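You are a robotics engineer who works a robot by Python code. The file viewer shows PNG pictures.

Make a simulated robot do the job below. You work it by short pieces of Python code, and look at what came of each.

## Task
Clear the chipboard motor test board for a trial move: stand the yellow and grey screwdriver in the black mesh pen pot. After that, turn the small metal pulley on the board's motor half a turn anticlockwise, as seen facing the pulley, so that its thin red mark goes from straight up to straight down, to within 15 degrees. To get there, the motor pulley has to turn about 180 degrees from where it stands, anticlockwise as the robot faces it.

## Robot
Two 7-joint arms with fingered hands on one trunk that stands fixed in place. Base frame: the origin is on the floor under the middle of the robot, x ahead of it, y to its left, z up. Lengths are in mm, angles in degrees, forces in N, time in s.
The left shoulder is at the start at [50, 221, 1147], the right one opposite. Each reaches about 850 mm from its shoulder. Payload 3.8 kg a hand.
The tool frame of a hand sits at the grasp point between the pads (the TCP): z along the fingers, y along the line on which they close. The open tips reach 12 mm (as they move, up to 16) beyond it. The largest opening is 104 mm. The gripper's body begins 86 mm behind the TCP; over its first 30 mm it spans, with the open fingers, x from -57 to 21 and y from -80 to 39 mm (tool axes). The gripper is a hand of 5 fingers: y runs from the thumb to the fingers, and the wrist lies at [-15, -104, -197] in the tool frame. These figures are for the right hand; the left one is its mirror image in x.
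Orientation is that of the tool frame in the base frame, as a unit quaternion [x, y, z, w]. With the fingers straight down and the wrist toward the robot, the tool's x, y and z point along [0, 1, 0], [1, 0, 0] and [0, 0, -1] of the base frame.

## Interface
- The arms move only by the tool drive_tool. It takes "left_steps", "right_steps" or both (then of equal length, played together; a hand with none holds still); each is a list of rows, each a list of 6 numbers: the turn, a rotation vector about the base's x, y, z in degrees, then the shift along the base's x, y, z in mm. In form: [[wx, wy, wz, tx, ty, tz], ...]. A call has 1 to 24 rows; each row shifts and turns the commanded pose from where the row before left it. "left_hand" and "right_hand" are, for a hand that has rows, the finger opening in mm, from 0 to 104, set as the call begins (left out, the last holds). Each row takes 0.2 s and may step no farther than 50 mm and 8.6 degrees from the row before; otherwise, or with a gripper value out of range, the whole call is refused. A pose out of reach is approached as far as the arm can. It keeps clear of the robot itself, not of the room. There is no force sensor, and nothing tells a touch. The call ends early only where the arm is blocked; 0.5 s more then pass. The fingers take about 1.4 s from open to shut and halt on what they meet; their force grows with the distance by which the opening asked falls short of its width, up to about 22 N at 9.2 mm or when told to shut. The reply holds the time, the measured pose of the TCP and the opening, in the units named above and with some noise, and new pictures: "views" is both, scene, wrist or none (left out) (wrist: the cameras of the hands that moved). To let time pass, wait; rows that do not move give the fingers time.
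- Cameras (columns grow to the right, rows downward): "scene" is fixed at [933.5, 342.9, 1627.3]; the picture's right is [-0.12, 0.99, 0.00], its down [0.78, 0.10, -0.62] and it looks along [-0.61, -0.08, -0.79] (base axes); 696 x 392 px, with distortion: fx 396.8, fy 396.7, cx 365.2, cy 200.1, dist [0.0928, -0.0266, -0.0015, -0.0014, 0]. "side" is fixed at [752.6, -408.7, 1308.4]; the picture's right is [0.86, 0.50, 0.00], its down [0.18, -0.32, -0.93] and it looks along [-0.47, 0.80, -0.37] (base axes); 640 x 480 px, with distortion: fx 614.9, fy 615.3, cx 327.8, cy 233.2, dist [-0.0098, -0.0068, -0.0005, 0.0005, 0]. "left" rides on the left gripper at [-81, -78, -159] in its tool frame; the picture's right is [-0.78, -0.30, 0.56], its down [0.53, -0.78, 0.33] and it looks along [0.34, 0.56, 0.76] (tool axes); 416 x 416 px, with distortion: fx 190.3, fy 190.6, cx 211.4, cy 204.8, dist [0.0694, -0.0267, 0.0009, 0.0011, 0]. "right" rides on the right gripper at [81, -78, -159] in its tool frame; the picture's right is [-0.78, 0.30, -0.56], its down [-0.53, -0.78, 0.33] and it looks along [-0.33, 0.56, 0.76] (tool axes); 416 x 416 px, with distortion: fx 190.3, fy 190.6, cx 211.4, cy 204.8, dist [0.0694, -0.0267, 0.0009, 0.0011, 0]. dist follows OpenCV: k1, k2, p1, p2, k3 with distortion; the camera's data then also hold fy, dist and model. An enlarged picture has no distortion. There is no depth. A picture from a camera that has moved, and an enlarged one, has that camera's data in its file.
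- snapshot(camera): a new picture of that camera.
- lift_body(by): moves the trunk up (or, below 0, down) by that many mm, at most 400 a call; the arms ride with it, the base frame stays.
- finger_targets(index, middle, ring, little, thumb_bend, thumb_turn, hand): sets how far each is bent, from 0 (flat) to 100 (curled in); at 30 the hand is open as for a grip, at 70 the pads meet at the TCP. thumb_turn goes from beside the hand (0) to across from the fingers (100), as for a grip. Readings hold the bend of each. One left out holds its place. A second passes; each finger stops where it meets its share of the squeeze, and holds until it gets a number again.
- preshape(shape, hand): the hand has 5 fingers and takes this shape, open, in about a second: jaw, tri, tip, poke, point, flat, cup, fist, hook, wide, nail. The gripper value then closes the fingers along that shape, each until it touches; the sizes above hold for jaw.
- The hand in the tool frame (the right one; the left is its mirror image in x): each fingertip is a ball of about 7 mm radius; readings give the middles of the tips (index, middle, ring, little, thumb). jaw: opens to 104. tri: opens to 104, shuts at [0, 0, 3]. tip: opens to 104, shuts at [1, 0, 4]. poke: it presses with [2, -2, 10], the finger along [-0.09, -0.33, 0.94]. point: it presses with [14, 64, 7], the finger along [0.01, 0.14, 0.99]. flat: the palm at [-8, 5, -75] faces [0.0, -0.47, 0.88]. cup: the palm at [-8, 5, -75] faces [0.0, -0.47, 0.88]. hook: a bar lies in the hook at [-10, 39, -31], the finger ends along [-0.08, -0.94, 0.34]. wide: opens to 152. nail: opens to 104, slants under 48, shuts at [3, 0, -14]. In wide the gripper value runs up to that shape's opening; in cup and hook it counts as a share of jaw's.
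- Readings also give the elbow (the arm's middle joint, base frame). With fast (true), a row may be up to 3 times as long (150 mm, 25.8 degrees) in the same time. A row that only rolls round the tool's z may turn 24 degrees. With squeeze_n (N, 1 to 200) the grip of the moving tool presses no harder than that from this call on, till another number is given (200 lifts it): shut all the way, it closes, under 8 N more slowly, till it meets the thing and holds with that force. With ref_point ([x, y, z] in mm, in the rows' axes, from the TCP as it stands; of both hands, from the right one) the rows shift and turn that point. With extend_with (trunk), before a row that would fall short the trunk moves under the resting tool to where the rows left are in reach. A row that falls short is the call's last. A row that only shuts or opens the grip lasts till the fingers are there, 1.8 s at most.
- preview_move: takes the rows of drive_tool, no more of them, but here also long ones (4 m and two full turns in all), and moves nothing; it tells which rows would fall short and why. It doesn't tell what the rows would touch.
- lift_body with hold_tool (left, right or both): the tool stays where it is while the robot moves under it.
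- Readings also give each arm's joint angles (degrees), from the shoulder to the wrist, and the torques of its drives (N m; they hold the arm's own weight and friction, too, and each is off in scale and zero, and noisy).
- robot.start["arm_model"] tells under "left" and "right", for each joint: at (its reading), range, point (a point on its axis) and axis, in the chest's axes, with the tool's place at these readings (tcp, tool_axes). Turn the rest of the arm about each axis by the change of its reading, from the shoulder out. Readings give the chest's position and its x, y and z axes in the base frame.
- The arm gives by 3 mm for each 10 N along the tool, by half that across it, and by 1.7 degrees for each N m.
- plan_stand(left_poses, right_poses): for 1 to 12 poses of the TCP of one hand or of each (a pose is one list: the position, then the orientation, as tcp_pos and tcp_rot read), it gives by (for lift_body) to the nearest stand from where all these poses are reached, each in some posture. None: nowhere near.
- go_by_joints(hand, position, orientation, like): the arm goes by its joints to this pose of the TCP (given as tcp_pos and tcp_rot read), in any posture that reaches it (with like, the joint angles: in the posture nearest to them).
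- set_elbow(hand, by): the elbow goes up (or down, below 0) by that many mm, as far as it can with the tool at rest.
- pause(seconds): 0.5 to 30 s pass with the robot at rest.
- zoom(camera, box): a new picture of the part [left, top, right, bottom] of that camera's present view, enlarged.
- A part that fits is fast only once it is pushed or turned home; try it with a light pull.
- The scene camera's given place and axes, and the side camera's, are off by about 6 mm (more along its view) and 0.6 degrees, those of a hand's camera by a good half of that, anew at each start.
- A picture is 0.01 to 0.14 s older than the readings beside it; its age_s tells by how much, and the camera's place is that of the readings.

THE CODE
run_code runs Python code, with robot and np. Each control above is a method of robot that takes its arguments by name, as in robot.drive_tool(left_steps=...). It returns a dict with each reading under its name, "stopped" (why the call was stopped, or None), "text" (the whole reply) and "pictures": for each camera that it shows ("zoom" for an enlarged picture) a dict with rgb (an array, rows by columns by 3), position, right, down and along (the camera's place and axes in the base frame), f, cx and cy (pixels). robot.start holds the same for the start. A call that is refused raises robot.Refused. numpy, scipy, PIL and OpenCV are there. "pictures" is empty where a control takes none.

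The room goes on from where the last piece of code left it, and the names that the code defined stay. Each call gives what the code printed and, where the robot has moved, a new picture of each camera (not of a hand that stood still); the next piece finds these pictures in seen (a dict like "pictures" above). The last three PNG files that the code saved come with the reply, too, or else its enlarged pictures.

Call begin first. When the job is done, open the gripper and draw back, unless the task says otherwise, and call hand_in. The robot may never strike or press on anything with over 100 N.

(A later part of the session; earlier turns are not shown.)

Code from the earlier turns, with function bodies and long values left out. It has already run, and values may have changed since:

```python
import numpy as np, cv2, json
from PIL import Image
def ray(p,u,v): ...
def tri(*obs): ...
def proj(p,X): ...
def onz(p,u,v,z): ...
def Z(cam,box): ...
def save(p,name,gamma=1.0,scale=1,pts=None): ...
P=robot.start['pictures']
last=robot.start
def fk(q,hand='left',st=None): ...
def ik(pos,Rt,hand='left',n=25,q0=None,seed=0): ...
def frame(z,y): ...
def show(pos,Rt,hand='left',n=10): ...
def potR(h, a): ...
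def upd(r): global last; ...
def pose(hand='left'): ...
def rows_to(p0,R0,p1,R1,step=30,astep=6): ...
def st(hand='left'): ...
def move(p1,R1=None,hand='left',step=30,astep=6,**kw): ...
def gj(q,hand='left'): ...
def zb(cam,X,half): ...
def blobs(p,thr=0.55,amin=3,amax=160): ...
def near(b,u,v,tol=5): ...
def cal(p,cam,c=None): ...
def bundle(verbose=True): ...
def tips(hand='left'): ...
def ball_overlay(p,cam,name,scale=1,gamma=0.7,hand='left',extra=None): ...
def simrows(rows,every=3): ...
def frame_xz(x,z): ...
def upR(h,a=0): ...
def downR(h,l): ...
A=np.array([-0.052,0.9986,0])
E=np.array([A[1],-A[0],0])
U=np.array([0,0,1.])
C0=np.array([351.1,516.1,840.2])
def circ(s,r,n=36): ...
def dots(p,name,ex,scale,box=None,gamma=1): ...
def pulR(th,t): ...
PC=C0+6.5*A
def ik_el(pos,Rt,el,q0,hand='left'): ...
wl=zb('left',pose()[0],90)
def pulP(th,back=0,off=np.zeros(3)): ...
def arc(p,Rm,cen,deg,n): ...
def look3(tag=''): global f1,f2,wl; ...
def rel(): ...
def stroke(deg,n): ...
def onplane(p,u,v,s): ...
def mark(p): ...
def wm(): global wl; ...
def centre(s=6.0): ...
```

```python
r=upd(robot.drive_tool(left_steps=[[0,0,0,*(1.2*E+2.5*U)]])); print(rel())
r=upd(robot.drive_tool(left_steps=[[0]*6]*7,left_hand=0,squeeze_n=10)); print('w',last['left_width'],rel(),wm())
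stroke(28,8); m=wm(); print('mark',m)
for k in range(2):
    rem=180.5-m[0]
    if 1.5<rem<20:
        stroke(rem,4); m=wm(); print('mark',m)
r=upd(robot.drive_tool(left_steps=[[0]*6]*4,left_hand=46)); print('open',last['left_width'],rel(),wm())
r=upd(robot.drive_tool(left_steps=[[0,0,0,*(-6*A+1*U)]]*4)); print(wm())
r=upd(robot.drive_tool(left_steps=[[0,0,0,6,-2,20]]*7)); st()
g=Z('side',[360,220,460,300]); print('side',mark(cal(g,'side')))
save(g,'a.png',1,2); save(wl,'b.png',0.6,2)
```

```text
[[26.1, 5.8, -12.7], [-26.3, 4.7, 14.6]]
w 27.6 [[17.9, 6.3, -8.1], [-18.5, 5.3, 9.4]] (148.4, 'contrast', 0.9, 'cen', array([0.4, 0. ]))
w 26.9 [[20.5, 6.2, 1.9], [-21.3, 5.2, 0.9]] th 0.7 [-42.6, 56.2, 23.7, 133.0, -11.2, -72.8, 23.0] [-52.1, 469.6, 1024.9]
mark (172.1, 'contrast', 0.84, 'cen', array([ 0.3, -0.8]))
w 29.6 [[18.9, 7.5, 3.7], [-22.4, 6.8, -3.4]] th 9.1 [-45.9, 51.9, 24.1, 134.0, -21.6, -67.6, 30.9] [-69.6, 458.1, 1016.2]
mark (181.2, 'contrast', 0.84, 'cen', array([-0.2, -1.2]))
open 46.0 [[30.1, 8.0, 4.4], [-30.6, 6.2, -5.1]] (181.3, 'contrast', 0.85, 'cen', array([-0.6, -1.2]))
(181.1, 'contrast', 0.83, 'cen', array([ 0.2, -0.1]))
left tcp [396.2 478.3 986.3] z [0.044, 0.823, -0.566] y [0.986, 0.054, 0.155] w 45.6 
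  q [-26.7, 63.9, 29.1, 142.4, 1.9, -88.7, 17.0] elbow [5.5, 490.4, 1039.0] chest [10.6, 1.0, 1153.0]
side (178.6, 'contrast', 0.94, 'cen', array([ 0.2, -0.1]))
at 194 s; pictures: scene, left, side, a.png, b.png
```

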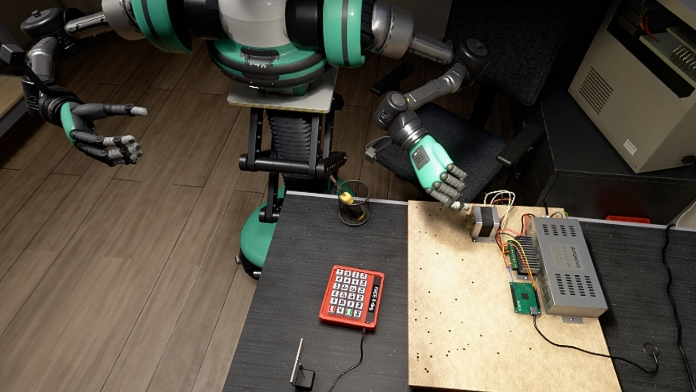

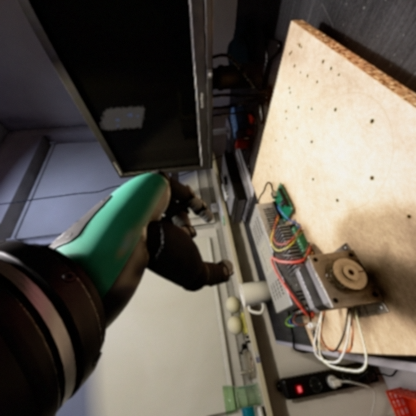

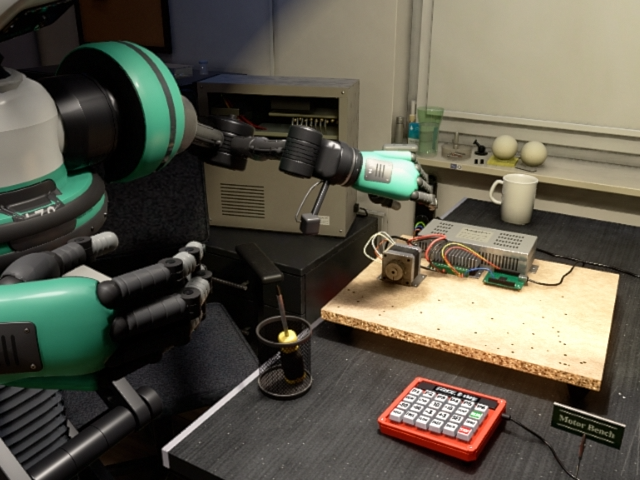

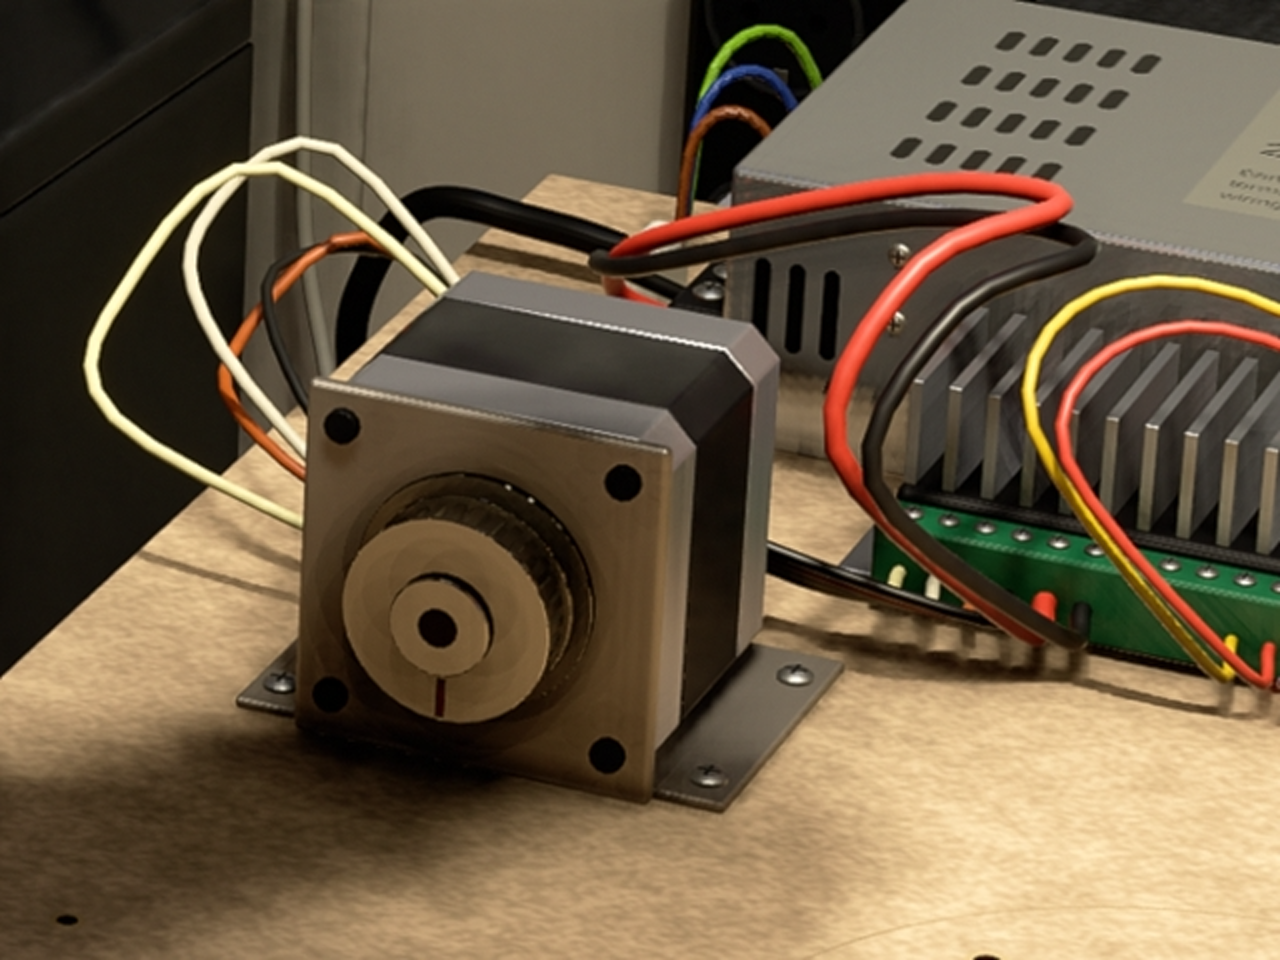

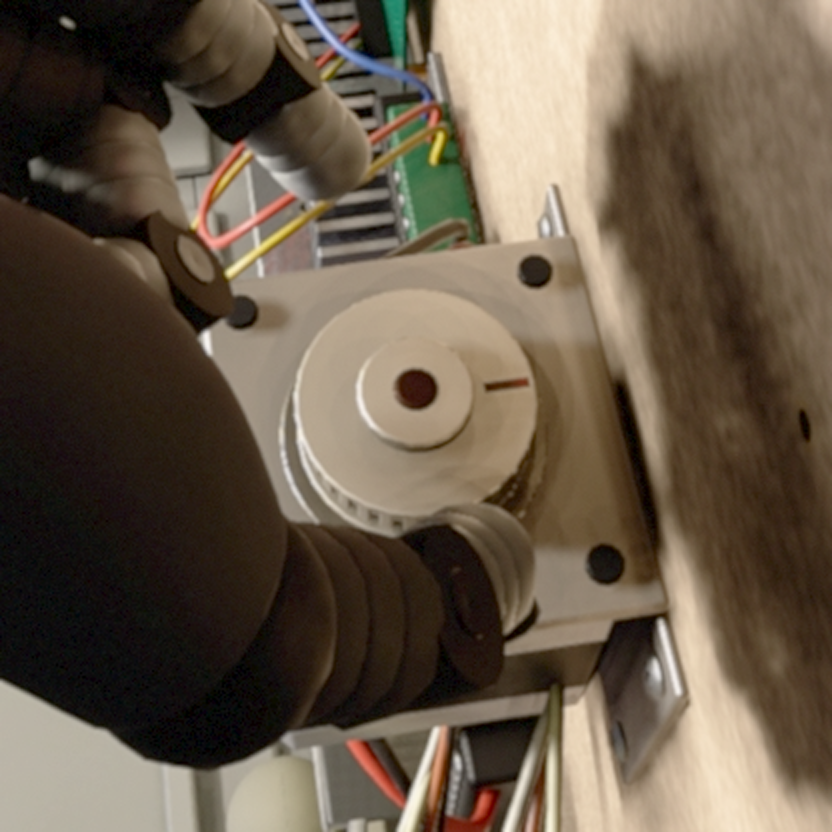

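```python
p0,R0=pose(); tgt=np.array([440,520,1110.]); t=robot.preview_move(left_steps=rows_to(p0,R0,tgt,R0,20))['text']; print(t)
if t.startswith('every'): move(tgt,R0,step=20)
r=upd(robot.preshape(shape='jaw',hand='left'))
r=upd(robot.drive_tool(left_steps=[[0]*6]*5,right_steps=[[0]*6]*5,left_hand=104,right_hand=104))
r=upd(robot.pause(seconds=3)); st(); st('right')
g=Z('side',[360,220,460,300]); print('mark',mark(cal(g,'side'))); save(g,'a.png',0.8,1)
h=Z('side',[215,270,365,410]); save(h,'b.png',0.6,1)
sc=robot.snapshot(camera='scene')['pictures']['scene']
Image.fromarray(np.vstack([P['scene']['rgb'],sc['rgb']])).save('c.png')
```

```text
every row is in reach
left fingertips at the last pose, as now bent (base frame): [[468.0, 528.0, 1113.0], [432.0, 489.0, 1143.0], [425.0, 492.0, 1161.0], [422.0, 493.0, 1173.0], [408.0, 524.0, 1103.0]]
left tcp [ 438.8  522.5 1110.3] z [0.043, 0.824, -0.565] y [0.987, 0.054, 0.154] w 45.6 
  q [-11.5, 77.3, 38.4, 130.2, 24.8, -90.8, 6.8] elbow [57.5, 509.1, 1095.8] chest [10.7, 0.9, 1152.6]
left tcp [ 438.6  522.4 1110. ] z [0.045, 0.824, -0.565] y [0.986, 0.054, 0.157] w 98.8 
  q [-11.6, 77.1, 38.4, 130.3, 24.6, -90.7, 6.9] elbow [55.3, 509.6, 1096.8] chest [10.6, 1.0, 1152.6]
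right tcp [ 429.9 -118.4 1133.4] z [-0.177, 0.984, 0.007] y [0.983, 0.177, -0.037] w 97.1 
  q [12.0, 74.7, -3.0, 126.8, 147.2, -28.5, 25.3] elbow [84.6, -502.4, 1070.6] chest [10.6, 1.0, 1152.6]
mark (178.6, 'contrast', 0.82, 'cen', array([ 0.2, -0.1]))
at 206 s; pictures: scene, right, left, side, a.png, b.png, c.png
```

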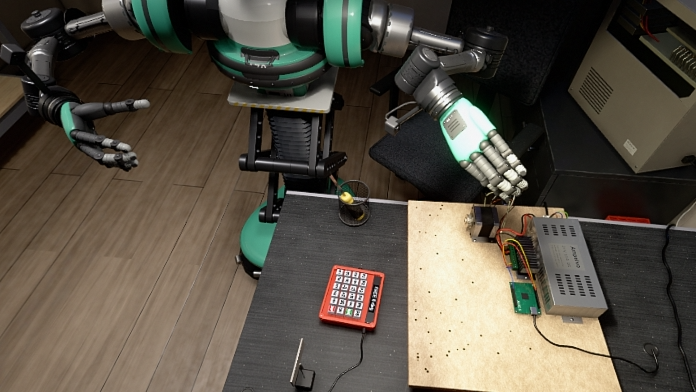

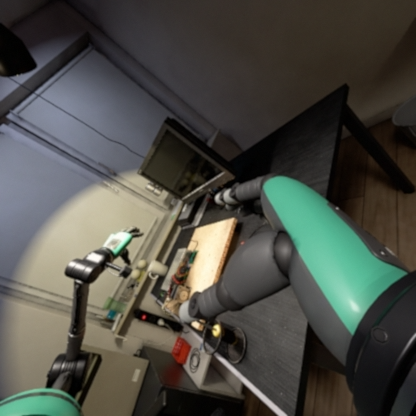

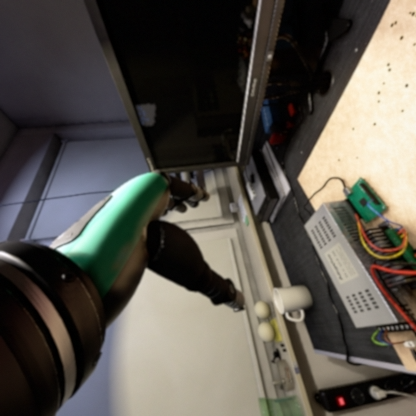

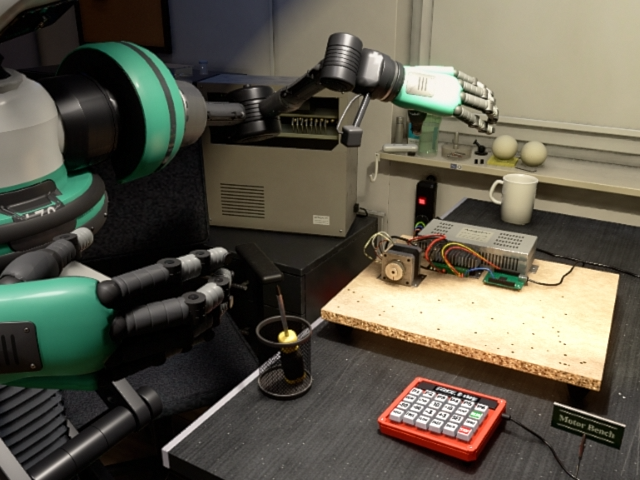

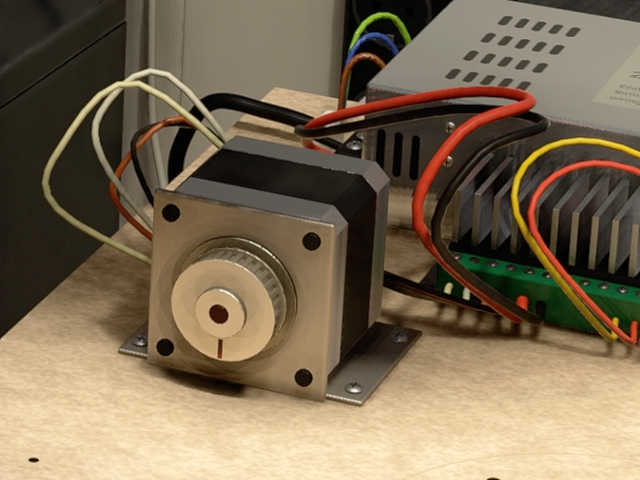

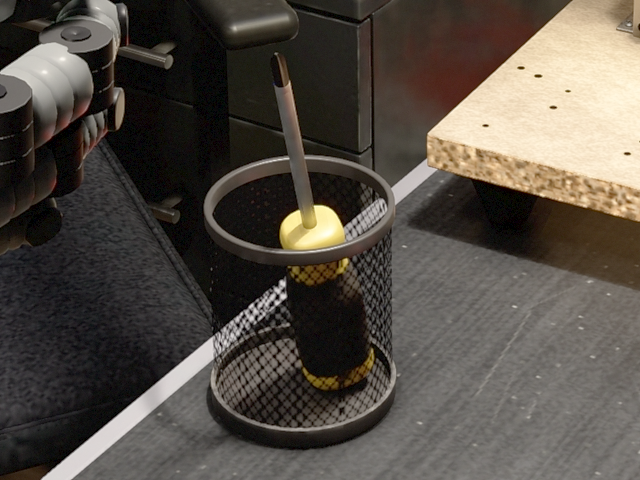

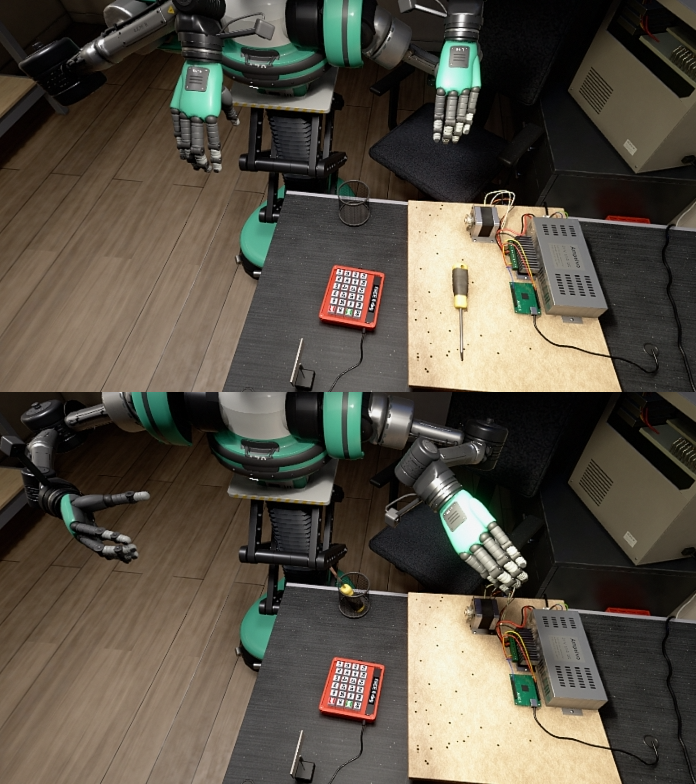

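Request:
hand_in()

```text
Handed in.
```

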